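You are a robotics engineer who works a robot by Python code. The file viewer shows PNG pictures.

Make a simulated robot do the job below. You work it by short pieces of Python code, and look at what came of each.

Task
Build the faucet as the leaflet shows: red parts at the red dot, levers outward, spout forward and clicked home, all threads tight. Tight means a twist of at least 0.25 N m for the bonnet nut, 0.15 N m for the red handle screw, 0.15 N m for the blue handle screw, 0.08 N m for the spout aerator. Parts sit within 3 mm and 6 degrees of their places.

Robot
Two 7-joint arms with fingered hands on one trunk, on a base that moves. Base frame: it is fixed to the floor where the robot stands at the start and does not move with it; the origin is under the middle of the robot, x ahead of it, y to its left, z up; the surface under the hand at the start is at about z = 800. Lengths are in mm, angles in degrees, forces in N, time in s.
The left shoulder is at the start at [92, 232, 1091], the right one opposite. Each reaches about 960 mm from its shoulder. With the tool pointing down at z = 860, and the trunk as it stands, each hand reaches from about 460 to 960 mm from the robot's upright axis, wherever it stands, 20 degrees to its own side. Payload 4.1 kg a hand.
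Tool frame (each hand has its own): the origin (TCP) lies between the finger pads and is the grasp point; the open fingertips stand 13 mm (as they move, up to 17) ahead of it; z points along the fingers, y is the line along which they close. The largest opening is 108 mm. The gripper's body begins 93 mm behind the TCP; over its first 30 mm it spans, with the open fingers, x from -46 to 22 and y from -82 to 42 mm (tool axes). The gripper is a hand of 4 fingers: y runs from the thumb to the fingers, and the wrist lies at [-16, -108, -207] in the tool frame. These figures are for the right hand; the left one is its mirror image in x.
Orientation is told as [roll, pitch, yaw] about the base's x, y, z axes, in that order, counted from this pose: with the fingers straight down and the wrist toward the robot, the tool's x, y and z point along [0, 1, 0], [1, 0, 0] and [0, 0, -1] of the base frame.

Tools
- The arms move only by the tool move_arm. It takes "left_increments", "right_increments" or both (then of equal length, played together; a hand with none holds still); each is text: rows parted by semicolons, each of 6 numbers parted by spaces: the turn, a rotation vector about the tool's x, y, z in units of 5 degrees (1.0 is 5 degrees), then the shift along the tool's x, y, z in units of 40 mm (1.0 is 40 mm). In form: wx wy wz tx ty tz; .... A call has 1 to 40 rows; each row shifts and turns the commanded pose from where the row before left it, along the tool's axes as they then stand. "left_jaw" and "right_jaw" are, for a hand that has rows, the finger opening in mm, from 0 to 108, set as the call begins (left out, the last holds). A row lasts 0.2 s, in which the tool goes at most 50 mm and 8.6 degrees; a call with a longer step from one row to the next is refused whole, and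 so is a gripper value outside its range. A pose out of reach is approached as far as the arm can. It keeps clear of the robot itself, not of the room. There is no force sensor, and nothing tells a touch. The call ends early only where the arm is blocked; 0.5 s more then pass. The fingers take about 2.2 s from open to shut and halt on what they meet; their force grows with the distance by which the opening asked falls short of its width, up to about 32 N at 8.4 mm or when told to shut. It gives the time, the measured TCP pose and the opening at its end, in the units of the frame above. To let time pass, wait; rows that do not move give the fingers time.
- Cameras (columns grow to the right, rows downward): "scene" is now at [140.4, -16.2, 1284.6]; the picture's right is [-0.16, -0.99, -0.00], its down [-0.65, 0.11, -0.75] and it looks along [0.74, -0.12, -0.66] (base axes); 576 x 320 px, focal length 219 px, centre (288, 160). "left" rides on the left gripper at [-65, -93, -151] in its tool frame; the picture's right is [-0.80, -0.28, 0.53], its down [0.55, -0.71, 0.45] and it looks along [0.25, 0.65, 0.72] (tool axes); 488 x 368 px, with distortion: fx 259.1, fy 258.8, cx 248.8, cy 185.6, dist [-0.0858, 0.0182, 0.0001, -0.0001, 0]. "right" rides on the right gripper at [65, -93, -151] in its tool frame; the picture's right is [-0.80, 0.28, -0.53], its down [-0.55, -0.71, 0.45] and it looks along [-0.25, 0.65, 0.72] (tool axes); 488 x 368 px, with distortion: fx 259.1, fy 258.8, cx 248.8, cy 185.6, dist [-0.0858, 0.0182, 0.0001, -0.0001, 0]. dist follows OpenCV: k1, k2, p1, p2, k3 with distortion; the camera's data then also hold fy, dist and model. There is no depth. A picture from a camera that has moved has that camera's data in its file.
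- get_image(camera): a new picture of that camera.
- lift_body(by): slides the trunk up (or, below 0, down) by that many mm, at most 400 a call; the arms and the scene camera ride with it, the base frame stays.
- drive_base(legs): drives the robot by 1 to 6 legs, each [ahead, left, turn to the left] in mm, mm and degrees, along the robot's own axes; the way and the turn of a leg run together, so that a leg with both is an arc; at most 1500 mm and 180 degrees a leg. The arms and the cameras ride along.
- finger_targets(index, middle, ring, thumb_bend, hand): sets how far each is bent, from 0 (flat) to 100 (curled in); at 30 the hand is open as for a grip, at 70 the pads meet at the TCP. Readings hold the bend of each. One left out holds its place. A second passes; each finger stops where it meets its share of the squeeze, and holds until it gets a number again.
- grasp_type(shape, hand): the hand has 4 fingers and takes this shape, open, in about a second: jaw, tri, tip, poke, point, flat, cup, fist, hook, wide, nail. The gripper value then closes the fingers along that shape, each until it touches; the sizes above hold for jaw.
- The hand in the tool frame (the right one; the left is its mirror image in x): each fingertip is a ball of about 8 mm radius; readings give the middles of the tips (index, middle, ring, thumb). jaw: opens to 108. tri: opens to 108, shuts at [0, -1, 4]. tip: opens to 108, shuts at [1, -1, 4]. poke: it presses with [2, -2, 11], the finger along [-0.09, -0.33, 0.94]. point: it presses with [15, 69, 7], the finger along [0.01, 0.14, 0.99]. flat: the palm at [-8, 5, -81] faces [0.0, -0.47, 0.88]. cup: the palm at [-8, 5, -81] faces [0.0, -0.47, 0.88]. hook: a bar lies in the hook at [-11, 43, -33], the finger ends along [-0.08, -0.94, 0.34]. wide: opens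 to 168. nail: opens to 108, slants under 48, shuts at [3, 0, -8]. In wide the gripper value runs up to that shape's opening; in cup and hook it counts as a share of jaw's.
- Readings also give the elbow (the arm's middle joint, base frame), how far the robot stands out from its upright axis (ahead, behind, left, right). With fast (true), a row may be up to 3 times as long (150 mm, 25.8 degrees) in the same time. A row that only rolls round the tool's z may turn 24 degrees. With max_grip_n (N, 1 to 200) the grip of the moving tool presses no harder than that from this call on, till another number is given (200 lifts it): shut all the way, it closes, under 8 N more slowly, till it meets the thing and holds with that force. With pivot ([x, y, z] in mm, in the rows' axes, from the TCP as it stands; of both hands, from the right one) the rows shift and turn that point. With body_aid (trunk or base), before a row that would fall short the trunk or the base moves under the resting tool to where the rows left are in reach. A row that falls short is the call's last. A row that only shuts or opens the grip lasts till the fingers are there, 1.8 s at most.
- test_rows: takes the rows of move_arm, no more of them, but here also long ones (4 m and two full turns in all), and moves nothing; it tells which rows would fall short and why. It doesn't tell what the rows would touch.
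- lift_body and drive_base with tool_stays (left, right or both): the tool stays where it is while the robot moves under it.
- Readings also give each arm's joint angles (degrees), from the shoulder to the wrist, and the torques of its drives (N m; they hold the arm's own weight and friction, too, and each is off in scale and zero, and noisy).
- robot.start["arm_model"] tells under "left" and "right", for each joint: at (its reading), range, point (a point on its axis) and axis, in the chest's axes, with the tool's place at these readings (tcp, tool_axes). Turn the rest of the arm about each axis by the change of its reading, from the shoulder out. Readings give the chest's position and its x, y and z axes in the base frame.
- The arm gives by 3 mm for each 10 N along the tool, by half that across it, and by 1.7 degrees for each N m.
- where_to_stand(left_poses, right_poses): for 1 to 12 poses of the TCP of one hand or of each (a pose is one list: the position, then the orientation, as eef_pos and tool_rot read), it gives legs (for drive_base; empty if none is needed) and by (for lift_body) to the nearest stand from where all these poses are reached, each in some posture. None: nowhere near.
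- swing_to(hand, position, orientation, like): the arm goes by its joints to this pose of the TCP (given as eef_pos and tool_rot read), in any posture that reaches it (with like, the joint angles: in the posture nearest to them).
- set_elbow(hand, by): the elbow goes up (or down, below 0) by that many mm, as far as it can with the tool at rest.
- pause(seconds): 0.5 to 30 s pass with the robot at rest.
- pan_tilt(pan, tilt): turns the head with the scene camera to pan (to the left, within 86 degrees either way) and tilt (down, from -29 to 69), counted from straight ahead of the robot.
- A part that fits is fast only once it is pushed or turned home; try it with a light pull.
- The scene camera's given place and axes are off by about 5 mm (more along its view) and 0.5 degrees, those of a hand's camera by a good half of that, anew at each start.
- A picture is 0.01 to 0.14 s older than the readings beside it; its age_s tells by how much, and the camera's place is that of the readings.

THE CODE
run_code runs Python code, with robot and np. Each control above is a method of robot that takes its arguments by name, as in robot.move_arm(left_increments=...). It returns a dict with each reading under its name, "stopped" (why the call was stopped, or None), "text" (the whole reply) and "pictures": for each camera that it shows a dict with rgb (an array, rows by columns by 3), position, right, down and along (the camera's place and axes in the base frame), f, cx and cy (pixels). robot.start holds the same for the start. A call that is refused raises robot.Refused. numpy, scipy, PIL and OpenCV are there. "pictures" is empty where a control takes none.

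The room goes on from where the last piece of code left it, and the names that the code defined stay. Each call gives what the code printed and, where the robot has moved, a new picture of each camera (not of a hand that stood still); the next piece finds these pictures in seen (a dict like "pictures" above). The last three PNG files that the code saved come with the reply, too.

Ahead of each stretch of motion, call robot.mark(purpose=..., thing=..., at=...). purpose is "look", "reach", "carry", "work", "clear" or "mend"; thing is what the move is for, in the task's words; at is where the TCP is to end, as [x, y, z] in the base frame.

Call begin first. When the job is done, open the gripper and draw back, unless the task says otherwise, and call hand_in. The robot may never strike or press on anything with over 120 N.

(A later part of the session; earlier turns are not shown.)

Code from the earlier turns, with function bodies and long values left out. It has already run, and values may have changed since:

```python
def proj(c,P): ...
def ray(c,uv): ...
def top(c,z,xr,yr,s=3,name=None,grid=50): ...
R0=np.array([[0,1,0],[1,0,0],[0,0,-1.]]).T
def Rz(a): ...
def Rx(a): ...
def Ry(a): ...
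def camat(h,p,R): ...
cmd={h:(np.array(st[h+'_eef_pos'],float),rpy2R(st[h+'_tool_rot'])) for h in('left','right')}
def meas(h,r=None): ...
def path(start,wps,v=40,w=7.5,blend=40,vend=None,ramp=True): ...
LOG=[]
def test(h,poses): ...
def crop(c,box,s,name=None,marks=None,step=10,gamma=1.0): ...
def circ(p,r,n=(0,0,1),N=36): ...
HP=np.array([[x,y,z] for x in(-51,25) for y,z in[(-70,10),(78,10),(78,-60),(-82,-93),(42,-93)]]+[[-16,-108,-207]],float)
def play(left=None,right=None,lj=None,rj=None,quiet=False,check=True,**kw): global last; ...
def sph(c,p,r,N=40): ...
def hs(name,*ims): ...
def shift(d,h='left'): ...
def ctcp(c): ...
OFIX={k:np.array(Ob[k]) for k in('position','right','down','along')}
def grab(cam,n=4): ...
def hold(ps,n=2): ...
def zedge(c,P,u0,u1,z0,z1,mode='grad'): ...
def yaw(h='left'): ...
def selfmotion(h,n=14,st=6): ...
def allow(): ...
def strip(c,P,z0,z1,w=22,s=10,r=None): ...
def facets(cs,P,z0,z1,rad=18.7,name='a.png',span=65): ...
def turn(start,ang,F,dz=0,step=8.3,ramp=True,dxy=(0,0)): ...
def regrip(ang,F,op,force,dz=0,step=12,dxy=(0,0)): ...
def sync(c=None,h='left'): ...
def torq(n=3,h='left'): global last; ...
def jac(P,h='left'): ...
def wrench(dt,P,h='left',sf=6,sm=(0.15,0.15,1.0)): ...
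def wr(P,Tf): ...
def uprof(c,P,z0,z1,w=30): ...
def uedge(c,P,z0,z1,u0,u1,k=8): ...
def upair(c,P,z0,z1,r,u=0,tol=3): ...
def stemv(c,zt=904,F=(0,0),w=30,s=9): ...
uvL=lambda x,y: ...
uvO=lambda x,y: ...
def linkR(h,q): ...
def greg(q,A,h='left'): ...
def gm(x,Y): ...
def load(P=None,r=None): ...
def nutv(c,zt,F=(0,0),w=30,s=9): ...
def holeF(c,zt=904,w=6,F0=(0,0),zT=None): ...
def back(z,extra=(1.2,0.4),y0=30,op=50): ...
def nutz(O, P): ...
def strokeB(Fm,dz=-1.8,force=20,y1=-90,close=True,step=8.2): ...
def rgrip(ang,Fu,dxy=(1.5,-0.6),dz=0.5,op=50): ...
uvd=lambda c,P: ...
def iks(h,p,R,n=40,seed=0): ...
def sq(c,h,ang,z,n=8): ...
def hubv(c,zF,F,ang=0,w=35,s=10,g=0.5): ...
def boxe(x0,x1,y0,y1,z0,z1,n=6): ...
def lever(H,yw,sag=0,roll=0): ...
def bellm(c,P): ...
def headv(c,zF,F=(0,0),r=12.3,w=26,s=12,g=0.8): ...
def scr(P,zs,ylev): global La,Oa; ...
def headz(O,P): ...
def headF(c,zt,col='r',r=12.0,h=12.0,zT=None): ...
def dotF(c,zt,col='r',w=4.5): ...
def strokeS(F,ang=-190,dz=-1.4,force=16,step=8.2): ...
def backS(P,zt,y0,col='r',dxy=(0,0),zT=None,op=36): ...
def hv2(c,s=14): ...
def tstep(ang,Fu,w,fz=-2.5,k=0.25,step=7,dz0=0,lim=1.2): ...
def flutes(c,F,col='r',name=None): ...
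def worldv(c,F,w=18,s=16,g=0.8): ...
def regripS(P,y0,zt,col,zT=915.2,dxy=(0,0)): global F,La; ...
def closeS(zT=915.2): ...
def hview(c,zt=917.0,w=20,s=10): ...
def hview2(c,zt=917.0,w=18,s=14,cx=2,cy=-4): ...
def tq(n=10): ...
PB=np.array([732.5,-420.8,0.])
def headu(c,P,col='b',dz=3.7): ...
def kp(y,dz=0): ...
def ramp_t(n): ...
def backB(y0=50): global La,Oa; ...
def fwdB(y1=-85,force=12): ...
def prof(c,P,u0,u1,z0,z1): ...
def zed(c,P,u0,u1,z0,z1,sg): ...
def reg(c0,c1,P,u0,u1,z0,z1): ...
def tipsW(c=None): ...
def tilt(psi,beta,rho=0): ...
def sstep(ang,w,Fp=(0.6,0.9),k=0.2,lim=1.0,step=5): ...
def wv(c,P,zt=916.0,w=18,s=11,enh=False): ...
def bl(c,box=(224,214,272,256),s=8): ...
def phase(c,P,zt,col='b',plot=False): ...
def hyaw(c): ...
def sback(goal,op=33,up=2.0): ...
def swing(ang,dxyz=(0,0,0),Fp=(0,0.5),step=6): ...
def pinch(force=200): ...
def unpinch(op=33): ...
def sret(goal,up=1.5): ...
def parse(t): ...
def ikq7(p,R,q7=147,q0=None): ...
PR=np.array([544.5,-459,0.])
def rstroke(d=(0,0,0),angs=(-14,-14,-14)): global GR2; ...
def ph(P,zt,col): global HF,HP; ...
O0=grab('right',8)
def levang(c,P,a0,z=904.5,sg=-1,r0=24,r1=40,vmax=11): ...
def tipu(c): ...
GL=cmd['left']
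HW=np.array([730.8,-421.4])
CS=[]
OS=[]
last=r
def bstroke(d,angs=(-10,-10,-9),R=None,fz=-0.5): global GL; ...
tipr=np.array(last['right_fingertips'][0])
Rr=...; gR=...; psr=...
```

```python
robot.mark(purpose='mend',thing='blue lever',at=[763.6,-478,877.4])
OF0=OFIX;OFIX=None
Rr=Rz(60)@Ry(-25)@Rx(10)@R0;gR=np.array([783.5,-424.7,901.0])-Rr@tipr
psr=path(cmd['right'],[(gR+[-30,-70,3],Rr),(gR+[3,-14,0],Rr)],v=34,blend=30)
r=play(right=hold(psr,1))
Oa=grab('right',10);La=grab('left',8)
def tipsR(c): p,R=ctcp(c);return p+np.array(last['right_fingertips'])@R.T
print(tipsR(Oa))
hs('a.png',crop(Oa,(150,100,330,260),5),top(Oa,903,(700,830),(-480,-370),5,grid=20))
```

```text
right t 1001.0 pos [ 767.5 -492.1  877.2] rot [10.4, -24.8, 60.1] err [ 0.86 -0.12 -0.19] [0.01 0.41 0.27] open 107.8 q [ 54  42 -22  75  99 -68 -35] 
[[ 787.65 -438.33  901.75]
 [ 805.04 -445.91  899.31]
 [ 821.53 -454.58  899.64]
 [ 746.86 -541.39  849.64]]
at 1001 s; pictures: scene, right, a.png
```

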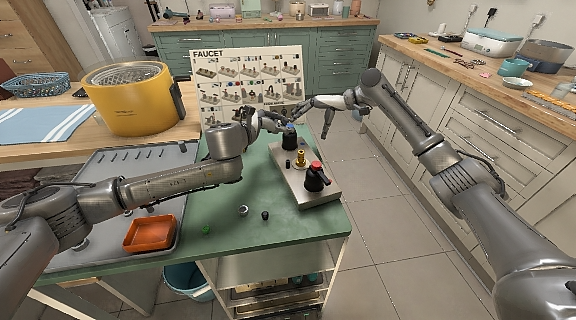

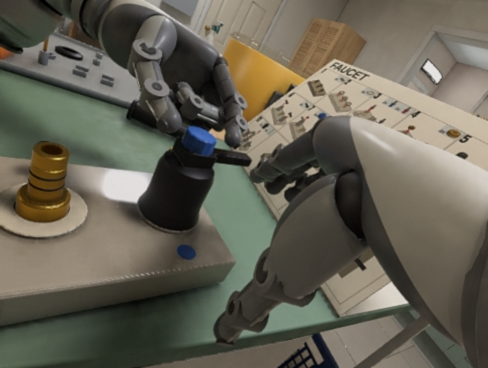

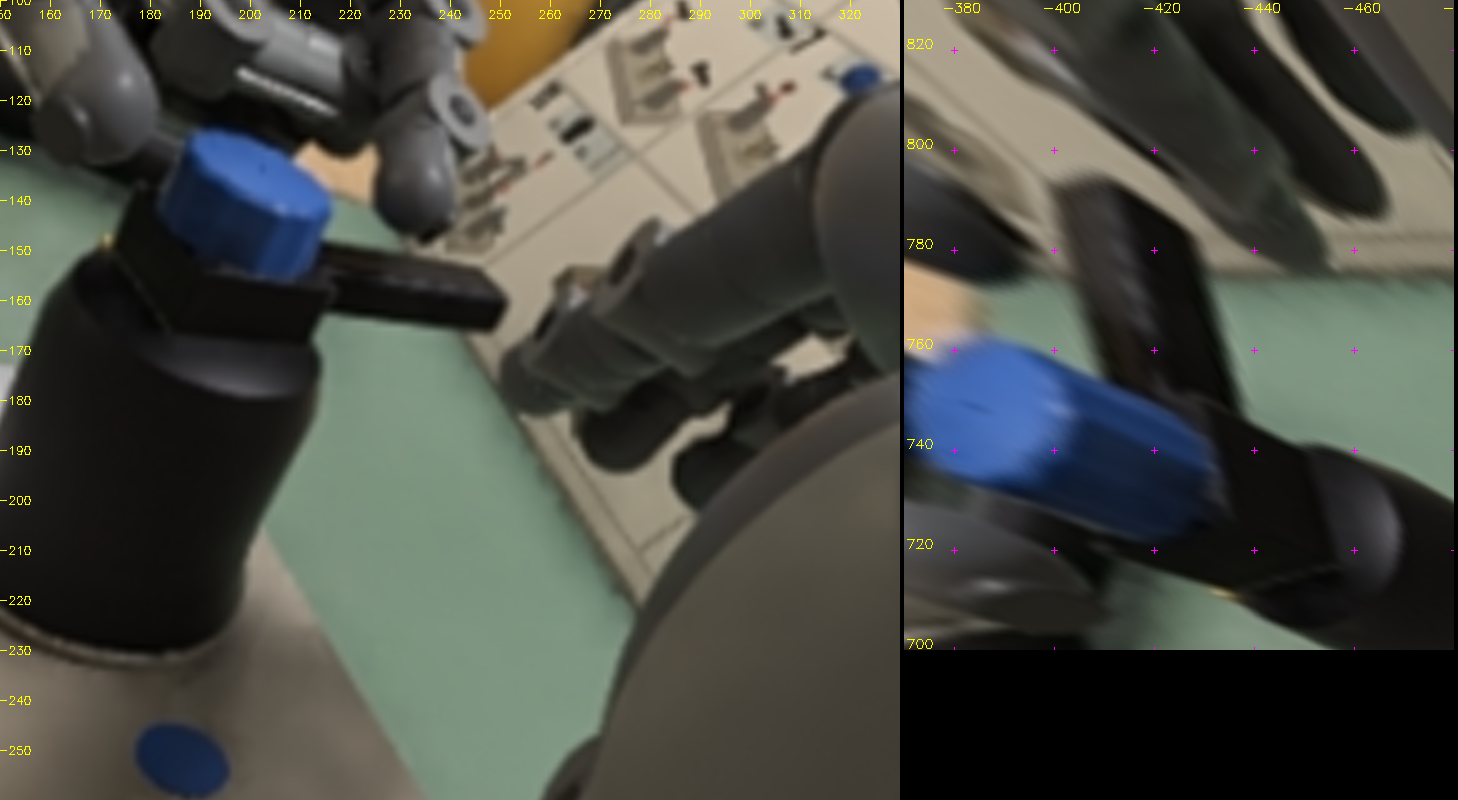

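```python
Sa=grab('scene');La=grab('left');Oa=grab('right')
hs('a.png',crop(La,(0,0,488,368),1.6,step=0,gamma=0.8),crop(Oa,(0,0,488,368),1.6,step=0,gamma=0.8))
crop(Sa,(0,0,576,320),2.5,name='b.png',step=0)
print(last['text'])
```

```text
time_s: 1001.0
left_eef_pos: [731.6, -420.6, 921.5]
left_tool_rot: [-70.1, 1.4, 9.0]
left_opening: 41.8
left_shape: tip
left_bend: [54.0, 93.0, 95.0, 55.0]
left_fingertips: [[0.2, 27.7, 4.3], [9.9, -3.2, -50.8], [28.5, -7.9, -60.1], [2.0, -28.7, 3.0]]
left_joint angles: [64.0, 34.8, -70.9, 95.7, 6.4, -31.2, 149.0]
left_joint torques: [30.55, 4.25, 11.18, 3.27, -1.15, 0.27, -0.08]
left_elbow: [431.5, 59.1, 959.0]
right_eef_pos: [767.5, -492.1, 877.2]
right_tool_rot: [10.4, -24.8, 60.1]
right_opening: 107.8
right_shape: jaw
right_bend: [30.0, 30.0, 30.0, 30.0]
right_fingertips: [[8.9, 60.8, 3.9], [-10.2, 61.7, 3.5], [-28.5, 62.5, 0.1], [-7.2, -60.6, 2.2]]
right_joint angles: [53.5, 41.6, -22.0, 75.3, 99.4, -68.0, -35.0]
right_joint torques: [28.15, 10.16, 8.11, 5.33, 0.14, 0.77, 0.15]
right_elbow: [387.8, -733.7, 943.3]
right joints allow a turn about the tool's z of: [190.0, -40.0]
trunk travel left (down, up): [-575.0, 365.0]
robot x, y, heading: [-1.4, -301.2, -0.4]
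stands out: [834.0, 289.0, 430.0, 516.0]
chest position: [4.8, -303.6, 1067.2]
chest axes: [[1.0, -0.0029, -0.0051], [0.0029, 1.0, 0.0008], [0.0051, -0.0008, 1.0]]
head pan, tilt: [-9.5, 40.9]
at 1001 s; pictures: a.png, b.png
```

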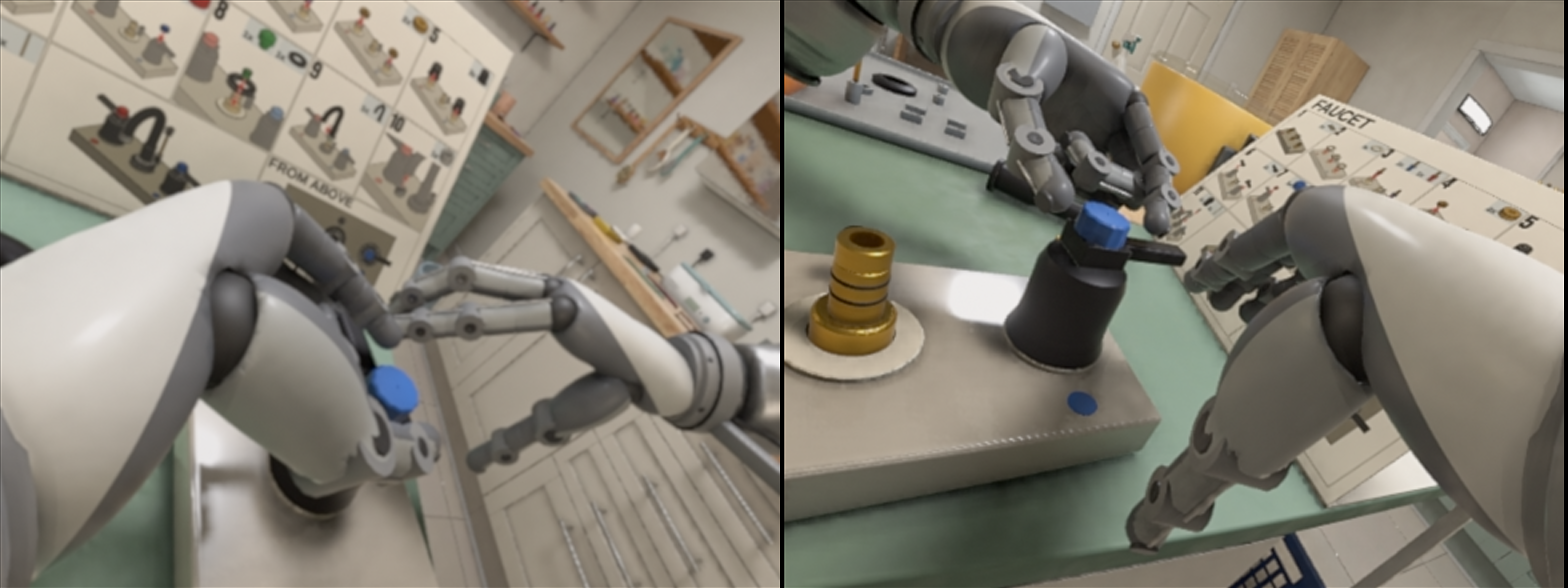

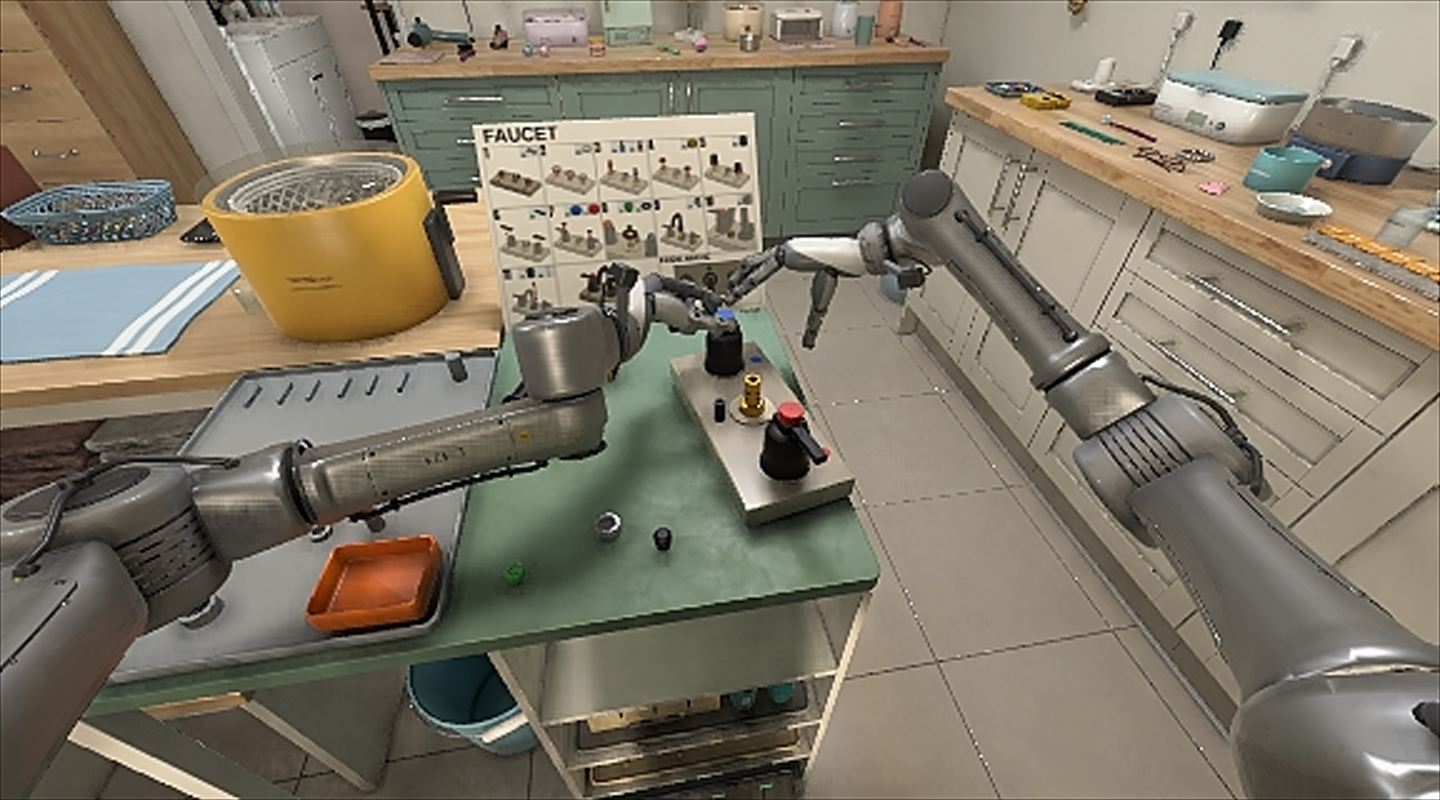

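```python
Oa=grab('right',10);La=grab('left',10)
T=tipsR(Oa);print(T)
def levm(P,a,r0=20,r1=60,hw=5.0,z=905):
    e=np.array([np.cos(np.radians(a)),np.sin(np.radians(a)),0]);n=np.array([-e[1],e[0],0]);P=np.array([P[0],P[1],z])
    return np.vstack([P+e*r+n*s*hw for r in np.arange(r0,r1+1,4) for s in(-1,1)])
TL=tipsW(La)
mk=lambda c:[(sph(c,T[0],8),(255,0,0)),(sph(c,T[1],8),(255,128,0)),(levm(HW,15.2),(0,255,0)),(circ([*HW,917],12.5),(0,255,255)),(sph(c,TL[0],7),(255,0,255)),(sph(c,TL[3],7),(255,0,255))]
crop(Oa,(130,90,310,210),7,name='a.png',marks=mk(Oa),gamma=0.7)
crop(La,(190,170,330,290),7,name='b.png',marks=mk(La),gamma=0.7)
```

```text
[[ 787.65 -438.33  901.75]
 [ 805.04 -445.91  899.31]
 [ 821.53 -454.58  899.64]
 [ 746.86 -541.39  849.64]]
at 1001 s; pictures: a.png, b.png
```

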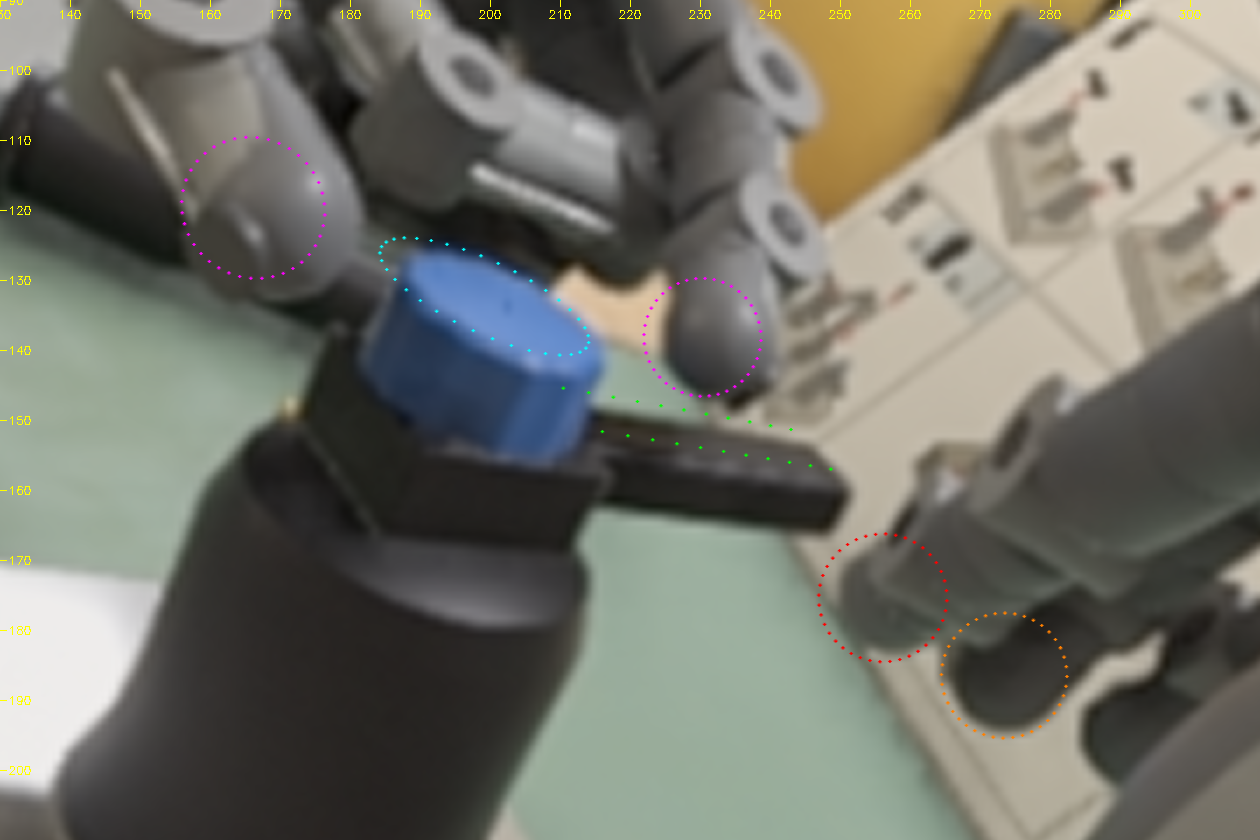

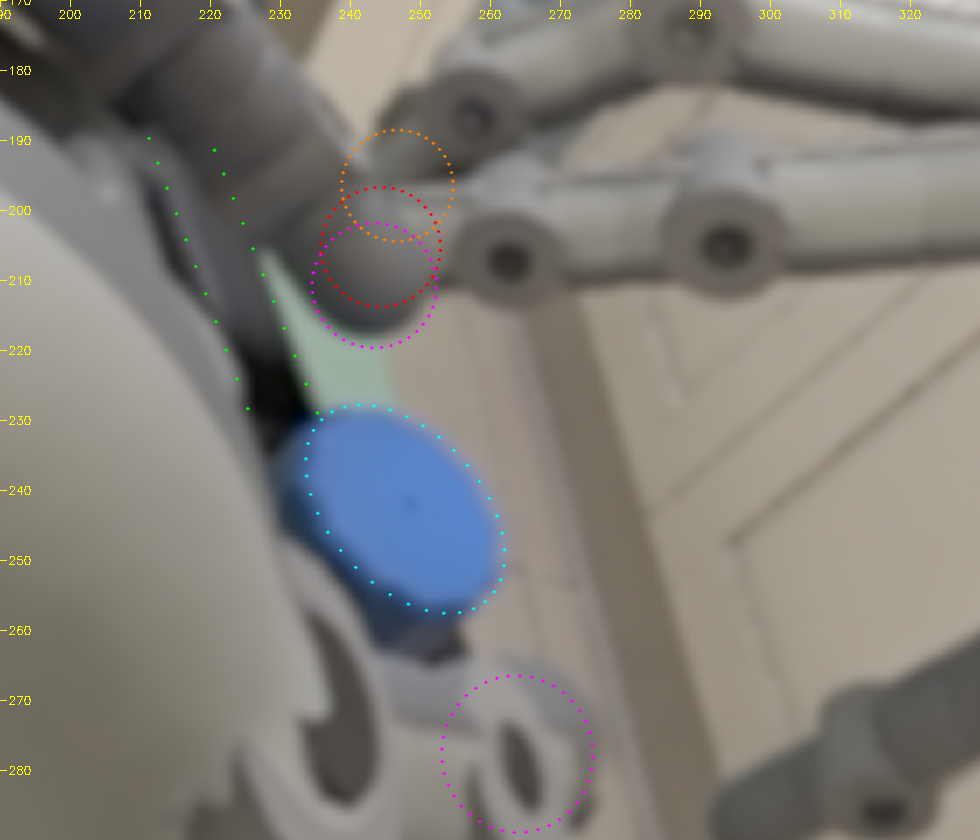

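```python
v=ray(Oa,(201.8,134.8));H=np.array([*HW,917.]);Hs=Oa['position']+v*((H-Oa['position'])@v);dR=Hs-H;print('offset in right frame',dR)
e=np.array([np.cos(np.radians(15.2)),np.sin(np.radians(15.2)),0]);n=np.array([-e[1],e[0],0])
goal=np.array([*HW,901.])+dR+e*52-n*(5+7+3.5);d=goal-T[0];print(goal,d)
robot.mark(purpose='reach',thing='blue handle screw',at=[731.7,-420.7,912.5])
play(left=hold(path(cmd['left'],[shift((0,0,-8.5))],v=4),1),right=hold(path(cmd['right'],[shift(d,'right')],v=5),1))
print(load())
Oa=grab('right',10);La=grab('left',10);T=tipsR(Oa);TL=tipsW(La);print(T[0],TL[[0,3]])
mk=lambda c:[(sph(c,T[0],7),(255,0,0)),(levm(HW,15.2),(0,255,0)),(circ([*HW,917],12.5),(0,255,255)),(sph(c,TL[0],7),(255,0,255)),(sph(c,TL[3],7),(255,0,255))]
crop(Oa,(130,90,310,210),7,name='a.png',marks=mk(Oa),gamma=0.7)
crop(La,(190,170,330,290),7,name='b.png',marks=mk(La),gamma=0.7)
```

```text
offset in right frame [ 2.14 -1.24 -1.02]
[ 787.19 -423.97  899.98] [-0.46 14.37 -1.77]
left t 1002.3 pos [ 731.8 -420.3  913.6] rot [-70.1, 1.4, 9.0] err [ 1.5 -0.5  1.6] [-0.08 -0.11  0.  ] open 41.7 q [ 63  34 -71  95   6 -31 149] 
right t 1002.3 pos [ 767.7 -479.2  876.8] rot [10.2, -24.8, 60.0] err [ 1.52 -1.58  1.19] [-0.08  0.26  0.08] open 107.8 q [ 54  41 -23  76  98 -67 -34] 
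[-1.3   0.6  -0.6  -0.13  0.06  0.06]
[ 788.64 -424.02  901.92] [[ 758.64 -418.23  912.84]
 [ 702.62 -425.1   912.9 ]]
at 1002 s; pictures: scene, right, left, a.png, b.png
```

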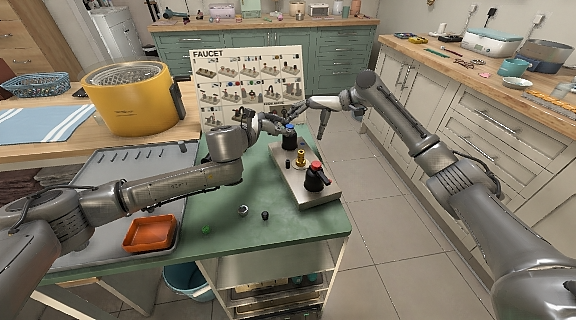

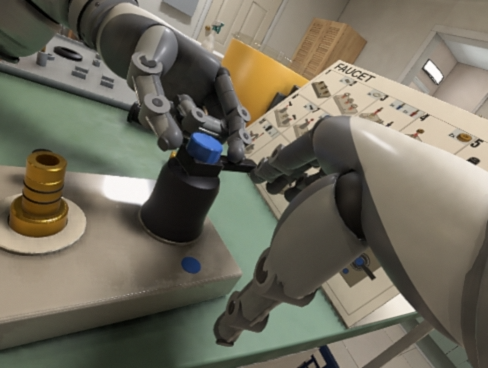

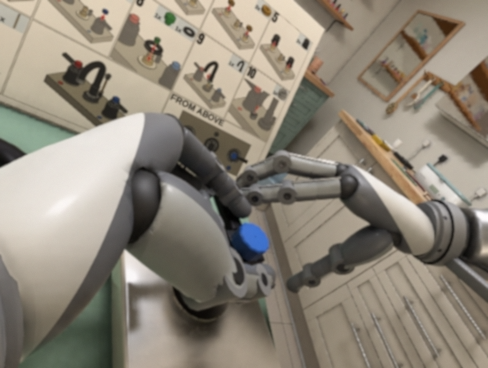

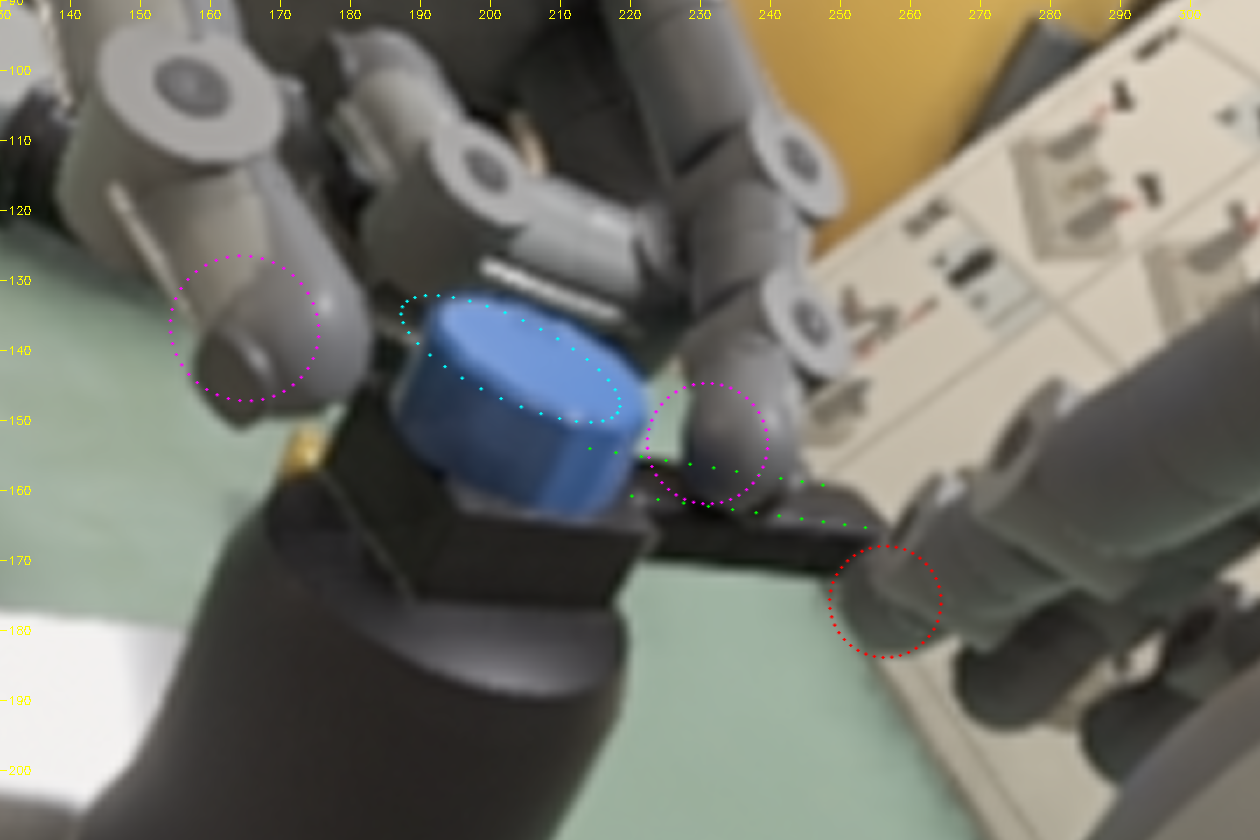

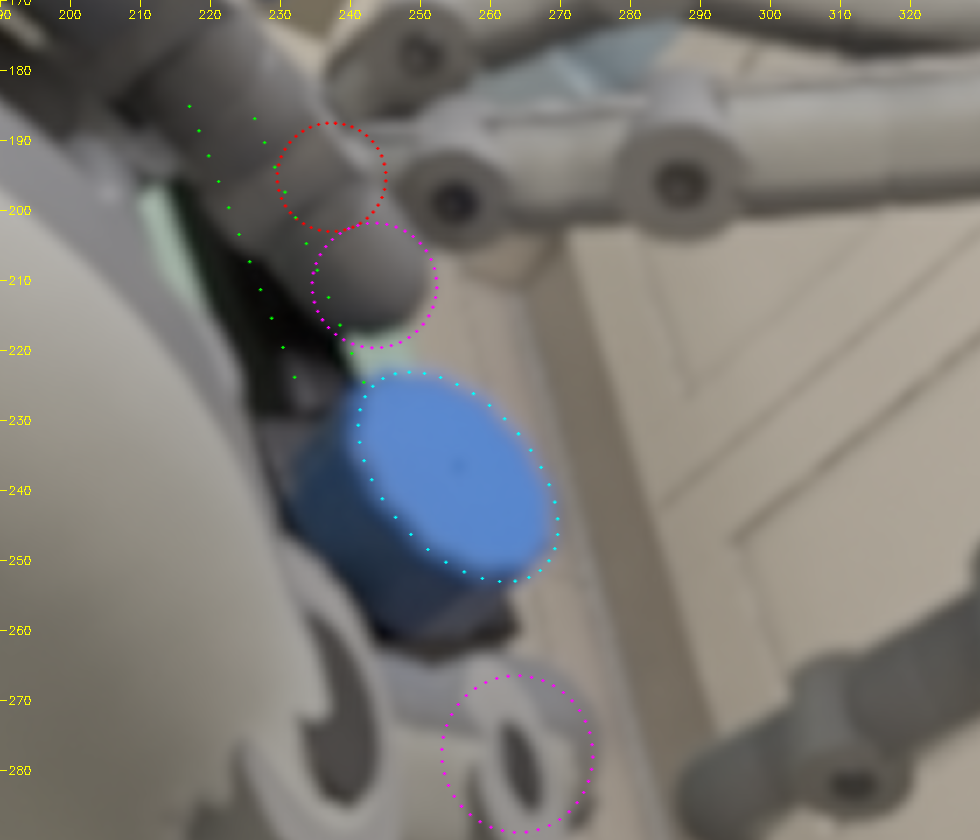

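```python
def lowedge(c,cols=(228,244),rows=(164,182)):
    g=np.asarray(c['rgb'],np.float32).sum(2)[rows[0]:rows[1],cols[0]:cols[1]];d=np.diff(g,axis=0);d=np.where(d>0.25*d.max(0),d,0);ys=np.arange(rows[0]+1,rows[1])[:,None]
    return round(float(((d*ys).sum(0)/d.sum(0)).mean()),2)
def bstroke(d,angs=(-10,-10,-9),R=None,fz=-1.0):
    global GL
    play(left=hold([(cmd['left'][0]+d,cmd['left'][1] if R is None else R)],1),lj=0,max_grip_n=200,quiet=True);w=load();print('grip',w,last['left_opening']);GL=cmd['left'];n=1
    ph(PB,916.0,'b');print('   edge',lowedge(OS[-1]),last['right_fingertips'][0]);h0=HP
    for a in angs:
        w=sstep(a,(w-[0,0,fz,0,0,0])*[0.7,0.7,1.0,1,1,1],Fp=(0,-0.8),step=5);ph(PB,916.0,'b');n+=1;lag=(HP-h0+8)%30-8;print('   edge',lowedge(OS[-1]),last['right_fingertips'][0],'lag',round(lag,1))
        if np.hypot(*w[:2])>9 or w[2]<-8 or lag>9:break
    hs('a.png',*[crop(c,(170,115,270,190),4,step=0,gamma=0.7) for c in OS[-n:]]);hs('b.png',*[crop(c,(224,214,280,266),6,step=0) for c in CS[-n:]])
print('edge0',lowedge(Oa));ph(PB,916.0,'b')
robot.mark(purpose='work',thing='blue handle screw',at=[731,-420.5,912.5])
bstroke(np.array([0,0,-0.5]))
```

```text
edge0 171.7
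   phase (2.3, 0.16, array([ 732. , -421.5])) in hand 23.4 head in F [ 0.8 -3.1] by pose [-0.7 -1.9] 914.4
grip [ 0.34  1.05 -0.09 -0.06  0.2  -0.17] 20.8
   phase (1.6, 0.102, array([ 731.7, -423.7])) in hand 22.7 head in F [ 1.1 -1.1] by pose [-0.1  0. ] 912.3
   edge 171.39 [9.2, 57.5, 5.0]
yaw -1 [-70.1, 1.3, -0.7] [731.2, -421.8, 912.3] load [ 1.21  1.96 -0.78 -0.07  0.16 -0.3 ] open 19.6 [-1.3, 15.3, 3.9] [-0.4, -17.0, 1.4] [ 67.  36. -75.  90.  13. -16. 144.] [435.3, 65.9, 977.5]
   phase (26.9, 0.108, array([ 731.5, -420.9])) in hand 27.8 head in F [0.5 1. ] by pose [-0.3  0.5] 912.3
   edge 171.28 [7.7, 59.0, 5.1] lag 5.0
yaw -11 [-70.1, 1.2, -10.5] [731.1, -422.2, 912.2] load [ 1.49  1.77 -1.96 -0.19  0.31 -0.83] open 18.8 [-1.3, 15.3, 3.9] [-0.4, -17.0, 1.4] [ 73.  38. -83.  84.  20.   0. 140.] [448.9, 59.9, 1013.6]
   phase (22.0, 0.067, array([ 732.3, -421.3])) in hand 2.7 head in F [0.9 1.2] by pose [-0.5  0.8] 912.4
   edge 171.36 [8.0, 60.3, 4.2] lag 10.0
at 1006 s; pictures: scene, left, a.png, b.png
```

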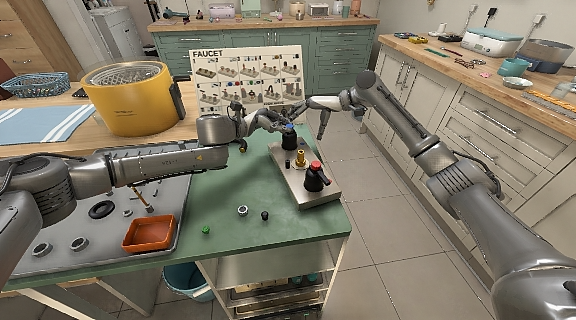

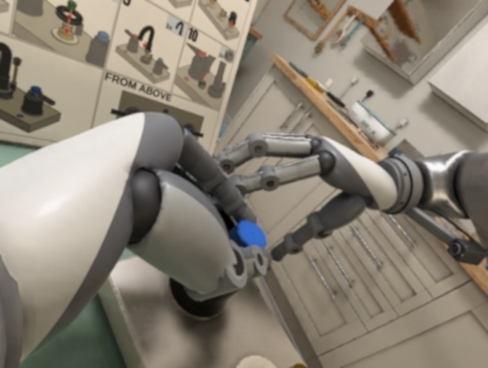

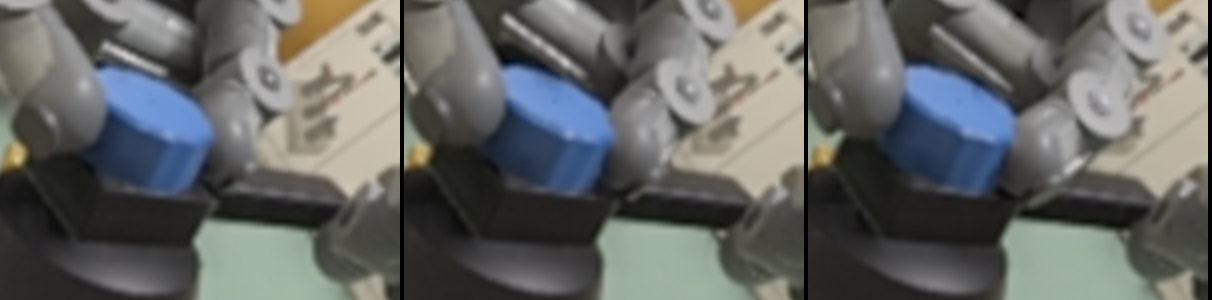

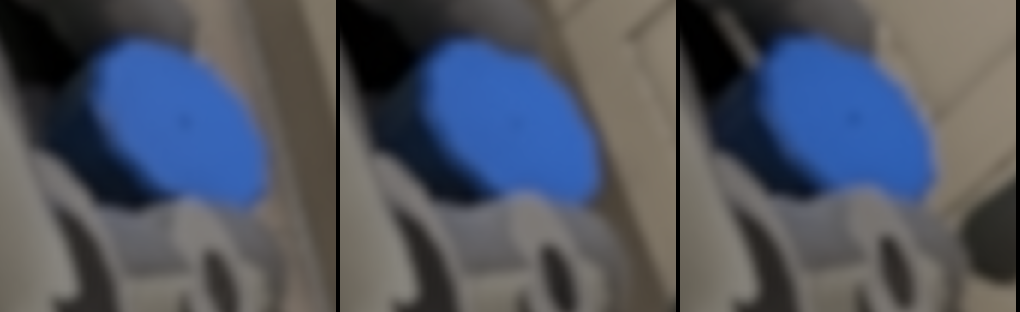

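```python
for t in LOG[-5:]:
    print([l for l in t.split('\n') if l.startswith(('right_fingertips','right_eef','left_fingertips','left_bend','right_bend'))])
hs('a.png',*[crop(c,(180,125,235,175),7,step=0,gamma=0.6) for c in OS[-4:]])
hs('b.png',*[crop(c,(215,140,275,190),6.4,step=0,gamma=0.6) for c in OS[-4:]])
```

```text
['left_bend: [54.0, 93.0, 95.0, 55.0]', 'left_fingertips: [[0.2, 27.7, 4.3], [9.9, -3.2, -50.8], [28.5, -7.9, -60.1], [2.0, -28.7, 3.0]]', 'right_eef_pos: [767.5, -492.1, 877.2]', 'right_bend: [30.0, 30.0, 30.0, 30.0]', 'right_fingertips: [[8.9, 60.8, 3.9], [-10.2, 61.7, 3.5], [-28.5, 62.5, 0.1], [-7.2, -60.6, 2.2]]']
['left_bend: [54.0, 93.0, 95.0, 55.0]', 'left_fingertips: [[0.2, 27.7, 4.3], [9.9, -3.2, -50.8], [28.5, -7.9, -60.1], [2.0, -28.7, 3.0]]', 'right_eef_pos: [767.7, -479.2, 876.8]', 'right_bend: [30.0, 30.0, 30.0, 30.0]', 'right_fingertips: [[8.1, 61.3, 4.7], [-10.2, 61.7, 3.5], [-28.5, 62.5, 0.1], [-7.2, -60.6, 2.2]]']
['left_bend: [63.0, 96.0, 98.0, 62.0]', 'left_fingertips: [[-0.6, 16.5, 3.7], [10.3, -3.6, -55.6], [26.9, -8.3, -64.1], [-0.4, -17.0, 1.4]]', 'right_eef_pos: [767.6, -479.0, 876.7]', 'right_bend: [31.0, 30.0, 30.0, 30.0]', 'right_fingertips: [[9.2, 57.5, 5.0], [-10.2, 61.7, 3.5], [-28.5, 62.5, 0.1], [-7.2, -60.6, 2.2]]']
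['left_bend: [64.0, 100.0, 100.0, 62.0]', 'left_fingertips: [[-1.3, 15.3, 3.9], [9.1, -2.5, -62.6], [26.7, -4.3, -71.2], [-0.4, -17.0, 1.4]]', 'right_eef_pos: [767.7, -479.6, 876.5]', 'right_bend: [31.0, 30.0, 30.0, 31.0]', 'right_fingertips: [[7.7, 59.0, 5.1], [-10.2, 61.7, 3.5], [-28.5, 62.5, 0.1], [-7.2, -60.6, 2.2]]']
['left_bend: [64.0, 100.0, 100.0, 62.0]', 'left_fingertips: [[-1.3, 15.3, 3.9], [8.6, -1.2, -62.3], [26.7, -4.3, -71.2], [-0.4, -17.0, 1.4]]', 'right_eef_pos: [767.8, -479.5, 876.4]', 'right_bend: [31.0, 30.0, 30.0, 31.0]', 'right_fingertips: [[8.0, 60.3, 4.2], [-10.2, 61.7, 3.5], [-28.5, 62.5, 0.1], [-7.2, -60.6, 2.2]]']
at 1006 s; pictures: a.png, b.png
```

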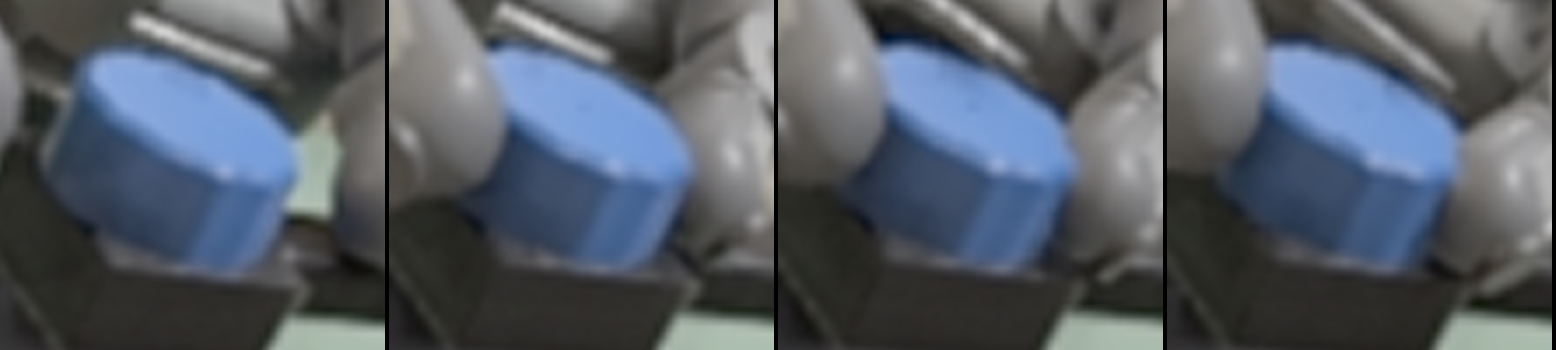

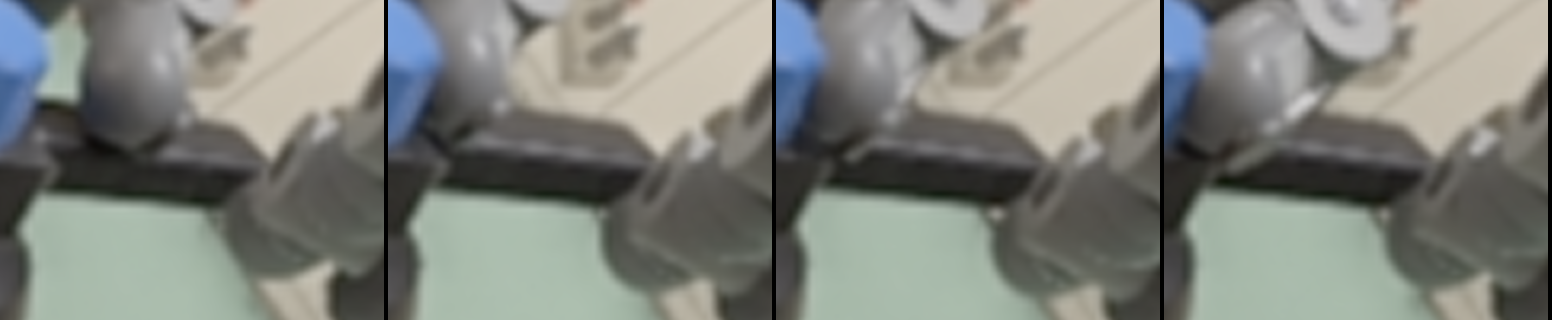

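```python
w=load();w=sstep(-10,(w-[0,0,-1,0,0,0])*[0.7,0.7,1,1,1,1],Fp=(0,0.3),step=5);ph(PB,916.0,'b');print(lowedge(OS[-1]),last['right_fingertips'][0])
hs('a.png',*[crop(c,(180,125,235,175),7,step=0,gamma=0.6) for c in OS[-4:]])
hs('b.png',*[crop(c,(215,140,275,190),6.4,step=0,gamma=0.6) for c in OS[-4:]])
for c in CS[-5:]: print(phase(c,PB,916.0,'b'), round(hyaw(c),1))
```

```text
yaw -21 [-70.0, 1.4, -20.8] [730.9, -422.2, 912.2] load [-2.66  4.74 -1.18 -0.15  0.1  -0.16] open 19.0 [-1.1, 17.5, 3.4] [-0.4, -17.0, 1.4] [ 81.  36. -95.  74.  25.  19. 141.] [457.0, 35.6, 1051.3]
   phase (15.1, 0.1, array([ 731.2, -419.8])) in hand 5.9 head in F [0.7 2. ] by pose [0.2 0.5] 912.2
171.43 [8.0, 60.3, 4.2]
(2.3, 0.16, array([ 732. , -421.5]), 12.6, 171) 8.9
(1.6, 0.102, array([ 731.7, -423.7]), 12.3, 136) 8.9
(26.9, 0.108, array([ 731.5, -420.9]), 12.4, 131) -0.9
(22.0, 0.067, array([ 732.3, -421.3]), 12.3, 136) -10.7
(15.1, 0.1, array([ 731.2, -419.8]), 12.5, 125) -20.8
at 1007 s; pictures: scene, left, a.png, b.png
```

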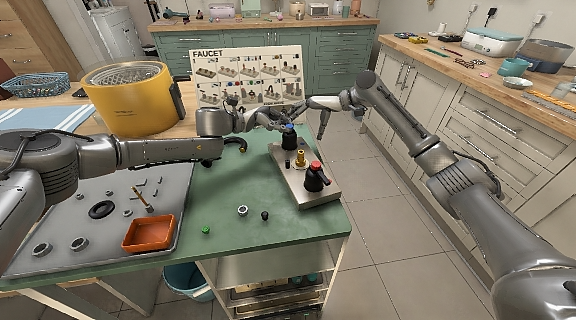

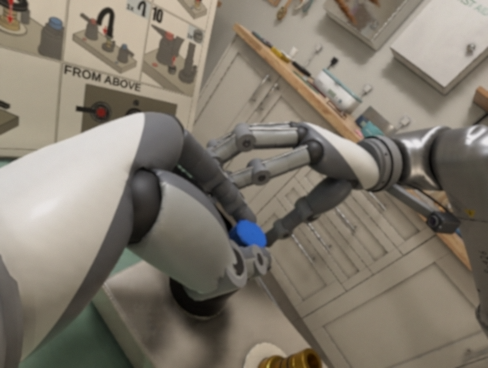

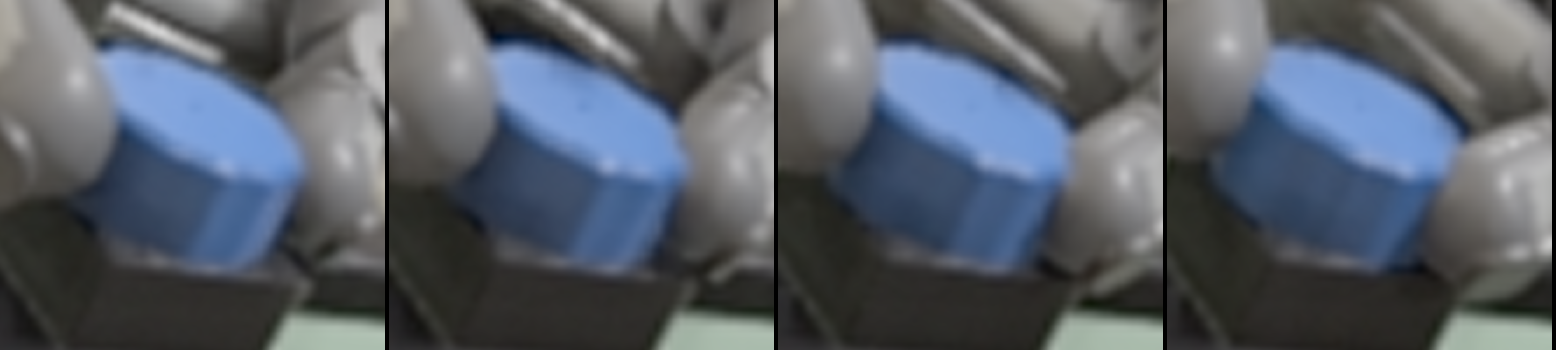

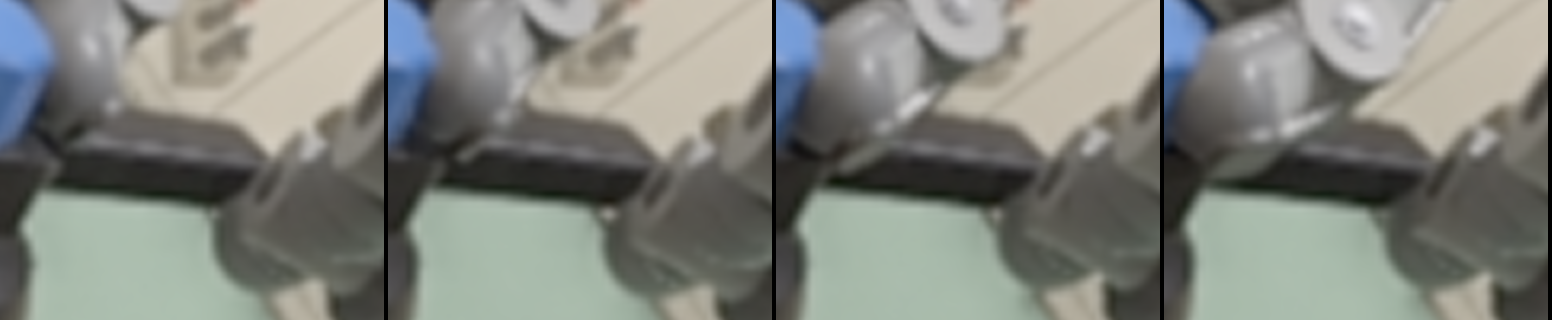

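```python
robot.mark(purpose='work',thing='blue handle screw',at=[731,-420.5,913])
unpinch(33);sret((GL[0]+[-0.2,0.5,0.9],GL[1]),up=1.5);ph(PB,916.0,'b');print(lowedge(OS[-1]),last['right_fingertips'][0],last['left_eef_pos'])
hs('a.png',crop(OS[-1],(150,110,270,190),7,step=0,gamma=0.6),crop(CS[-1],(210,190,290,290),5.6,step=0,gamma=0.7))
```

```text
back [731.3, -418.8, 912.7] [425.5, 57.5, 944.1] [-0.04 -0.39  0.07]
   phase (12.6, 0.142, array([ 729.8, -420. ])) in hand 3.6 head in F [-0.4 -0.6] by pose [-0.2 -2.3] 912.8
171.5 [7.8, 60.6, 3.9] [731.3, -418.8, 912.7]
at 1011 s; pictures: scene, left, a.png
```

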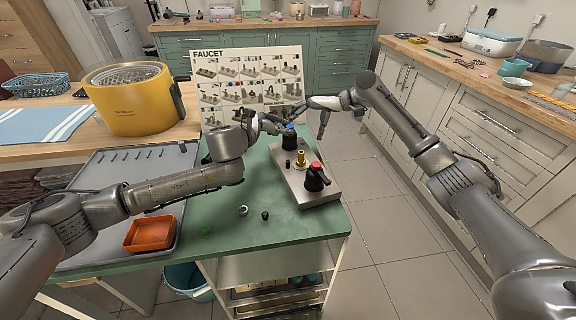

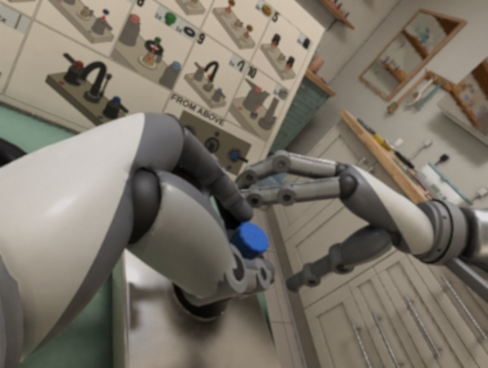

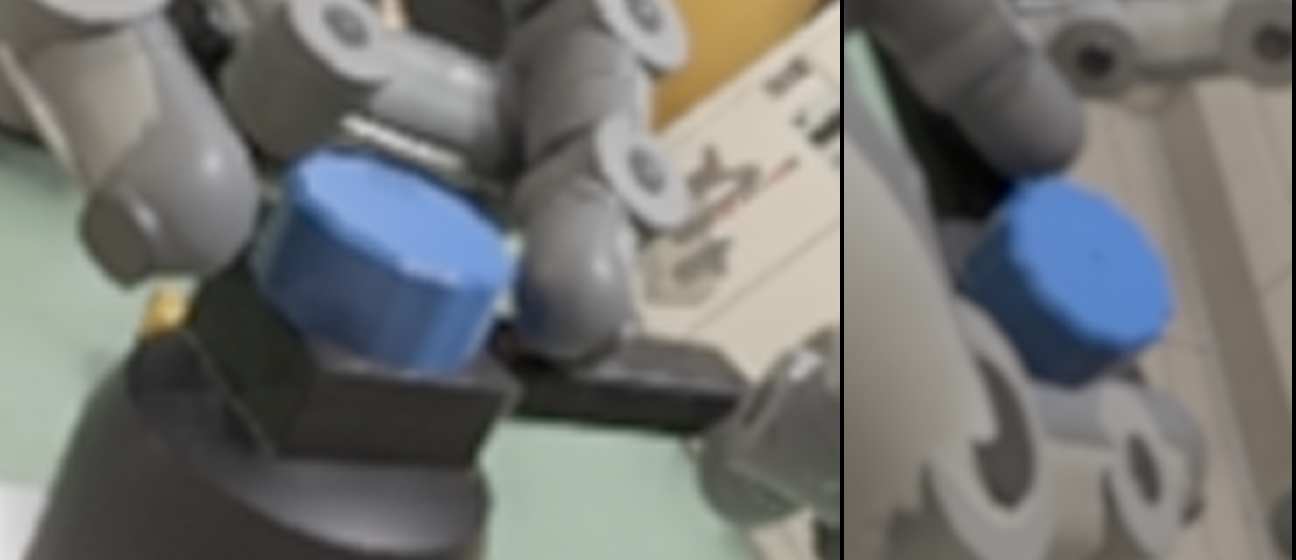

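```python
def bstroke(d,angs=(-10,-10,-10),R=None,fz=0.0):
    global GL
    play(left=hold([(cmd['left'][0]+d,cmd['left'][1] if R is None else R)],1),lj=0,max_grip_n=200,quiet=True);w=load();print('grip',w,last['left_opening'],last['left_eef_pos']);GL=cmd['left'];n=1
    ph(PB,916.0,'b');print('   edge',lowedge(OS[-1]),last['right_fingertips'][0]);h0=HP
    for a in angs:
        w=sstep(a,(w-[0,0,fz,0,0,0])*[0.7,0.7,1.0,1,1,1],Fp=(0,-0.3),step=5);ph(PB,916.0,'b');n+=1;lag=(HP-h0+8)%30-8;print('   edge',lowedge(OS[-1]),last['right_fingertips'][0],'lag',round(lag,1))
        if np.hypot(*w[:2])>9 or w[2]<-8:break
    hs('a.png',*[crop(c,(180,125,235,175),7,step=0,gamma=0.6) for c in OS[-n:]]);hs('b.png',*[crop(c,(215,140,275,190),6.4,step=0,gamma=0.6) for c in OS[-n:]])
bstroke(np.array([0,0.3,0.6]))
```

```text
grip [ 2.53 -0.5   1.9  -0.03  0.19 -0.35] 16.6 [729.8, -419.0, 914.1]
   phase (13.2, 0.047, array([ 731.4, -422.3])) in hand 4.5 head in F [ 2.4 -2. ] by pose [ 1.3 -1.7] 914.4
   edge 171.35 [7.8, 60.6, 3.9]
yaw -1 [-69.9, 1.6, -0.7] [730.7, -420.0, 913.9] load [-2.81  1.7  -0.79 -0.1   0.1   0.11] open 16.6 [0.2, 16.5, 3.9] [0.5, -16.6, 3.2] [ 66.  36. -73.  92.  17. -17. 139.] [435.2, 65.4, 974.2]
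   phase (10.8, 0.122, array([ 731.3, -420.9])) in hand 11.6 head in F [ 1.1 -1.2] by pose [ 0.4 -1.6] 913.7
   edge 171.3 [7.8, 60.6, 3.9] lag 7.2
yaw -11 [-69.9, 1.4, -10.7] [732.2, -418.9, 913.3] load [ 1.61  3.15 -0.11 -0.09  0.23 -0.76] open 16.7 [0.2, 16.5, 3.9] [0.5, -16.6, 3.2] [ 74.  38. -84.  85.  26.  -0. 135.] [445.3, 60.6, 1023.4]
   phase (4.1, 0.185, array([ 730.3, -421.2])) in hand 14.9 head in F [ 1.4 -1.5] by pose [ 0.5 -2.2] 913.8
   edge 171.53 [9.0, 59.9, 4.5] lag 10.5
yaw -21 [-70.0, 1.5, -20.3] [732.6, -419.0, 913.3] load [-3.04 -0.18  0.5  -0.22 -0.09  0.07] open 16.7 [0.2, 16.5, 3.9] [0.5, -16.6, 3.2] [ 82.  36. -96.  75.  28.  18. 139.] [460.6, 35.3, 1059.5]
   phase (26.3, 0.124, array([ 732. , -421.9])) in hand 16.9 head in F [ 2.1 -1.8] by pose [-0.  -2.3] 914.0
   edge 171.21 [8.9, 61.3, 4.6] lag 12.4
at 1016 s; pictures: scene, left, a.png, b.png
```

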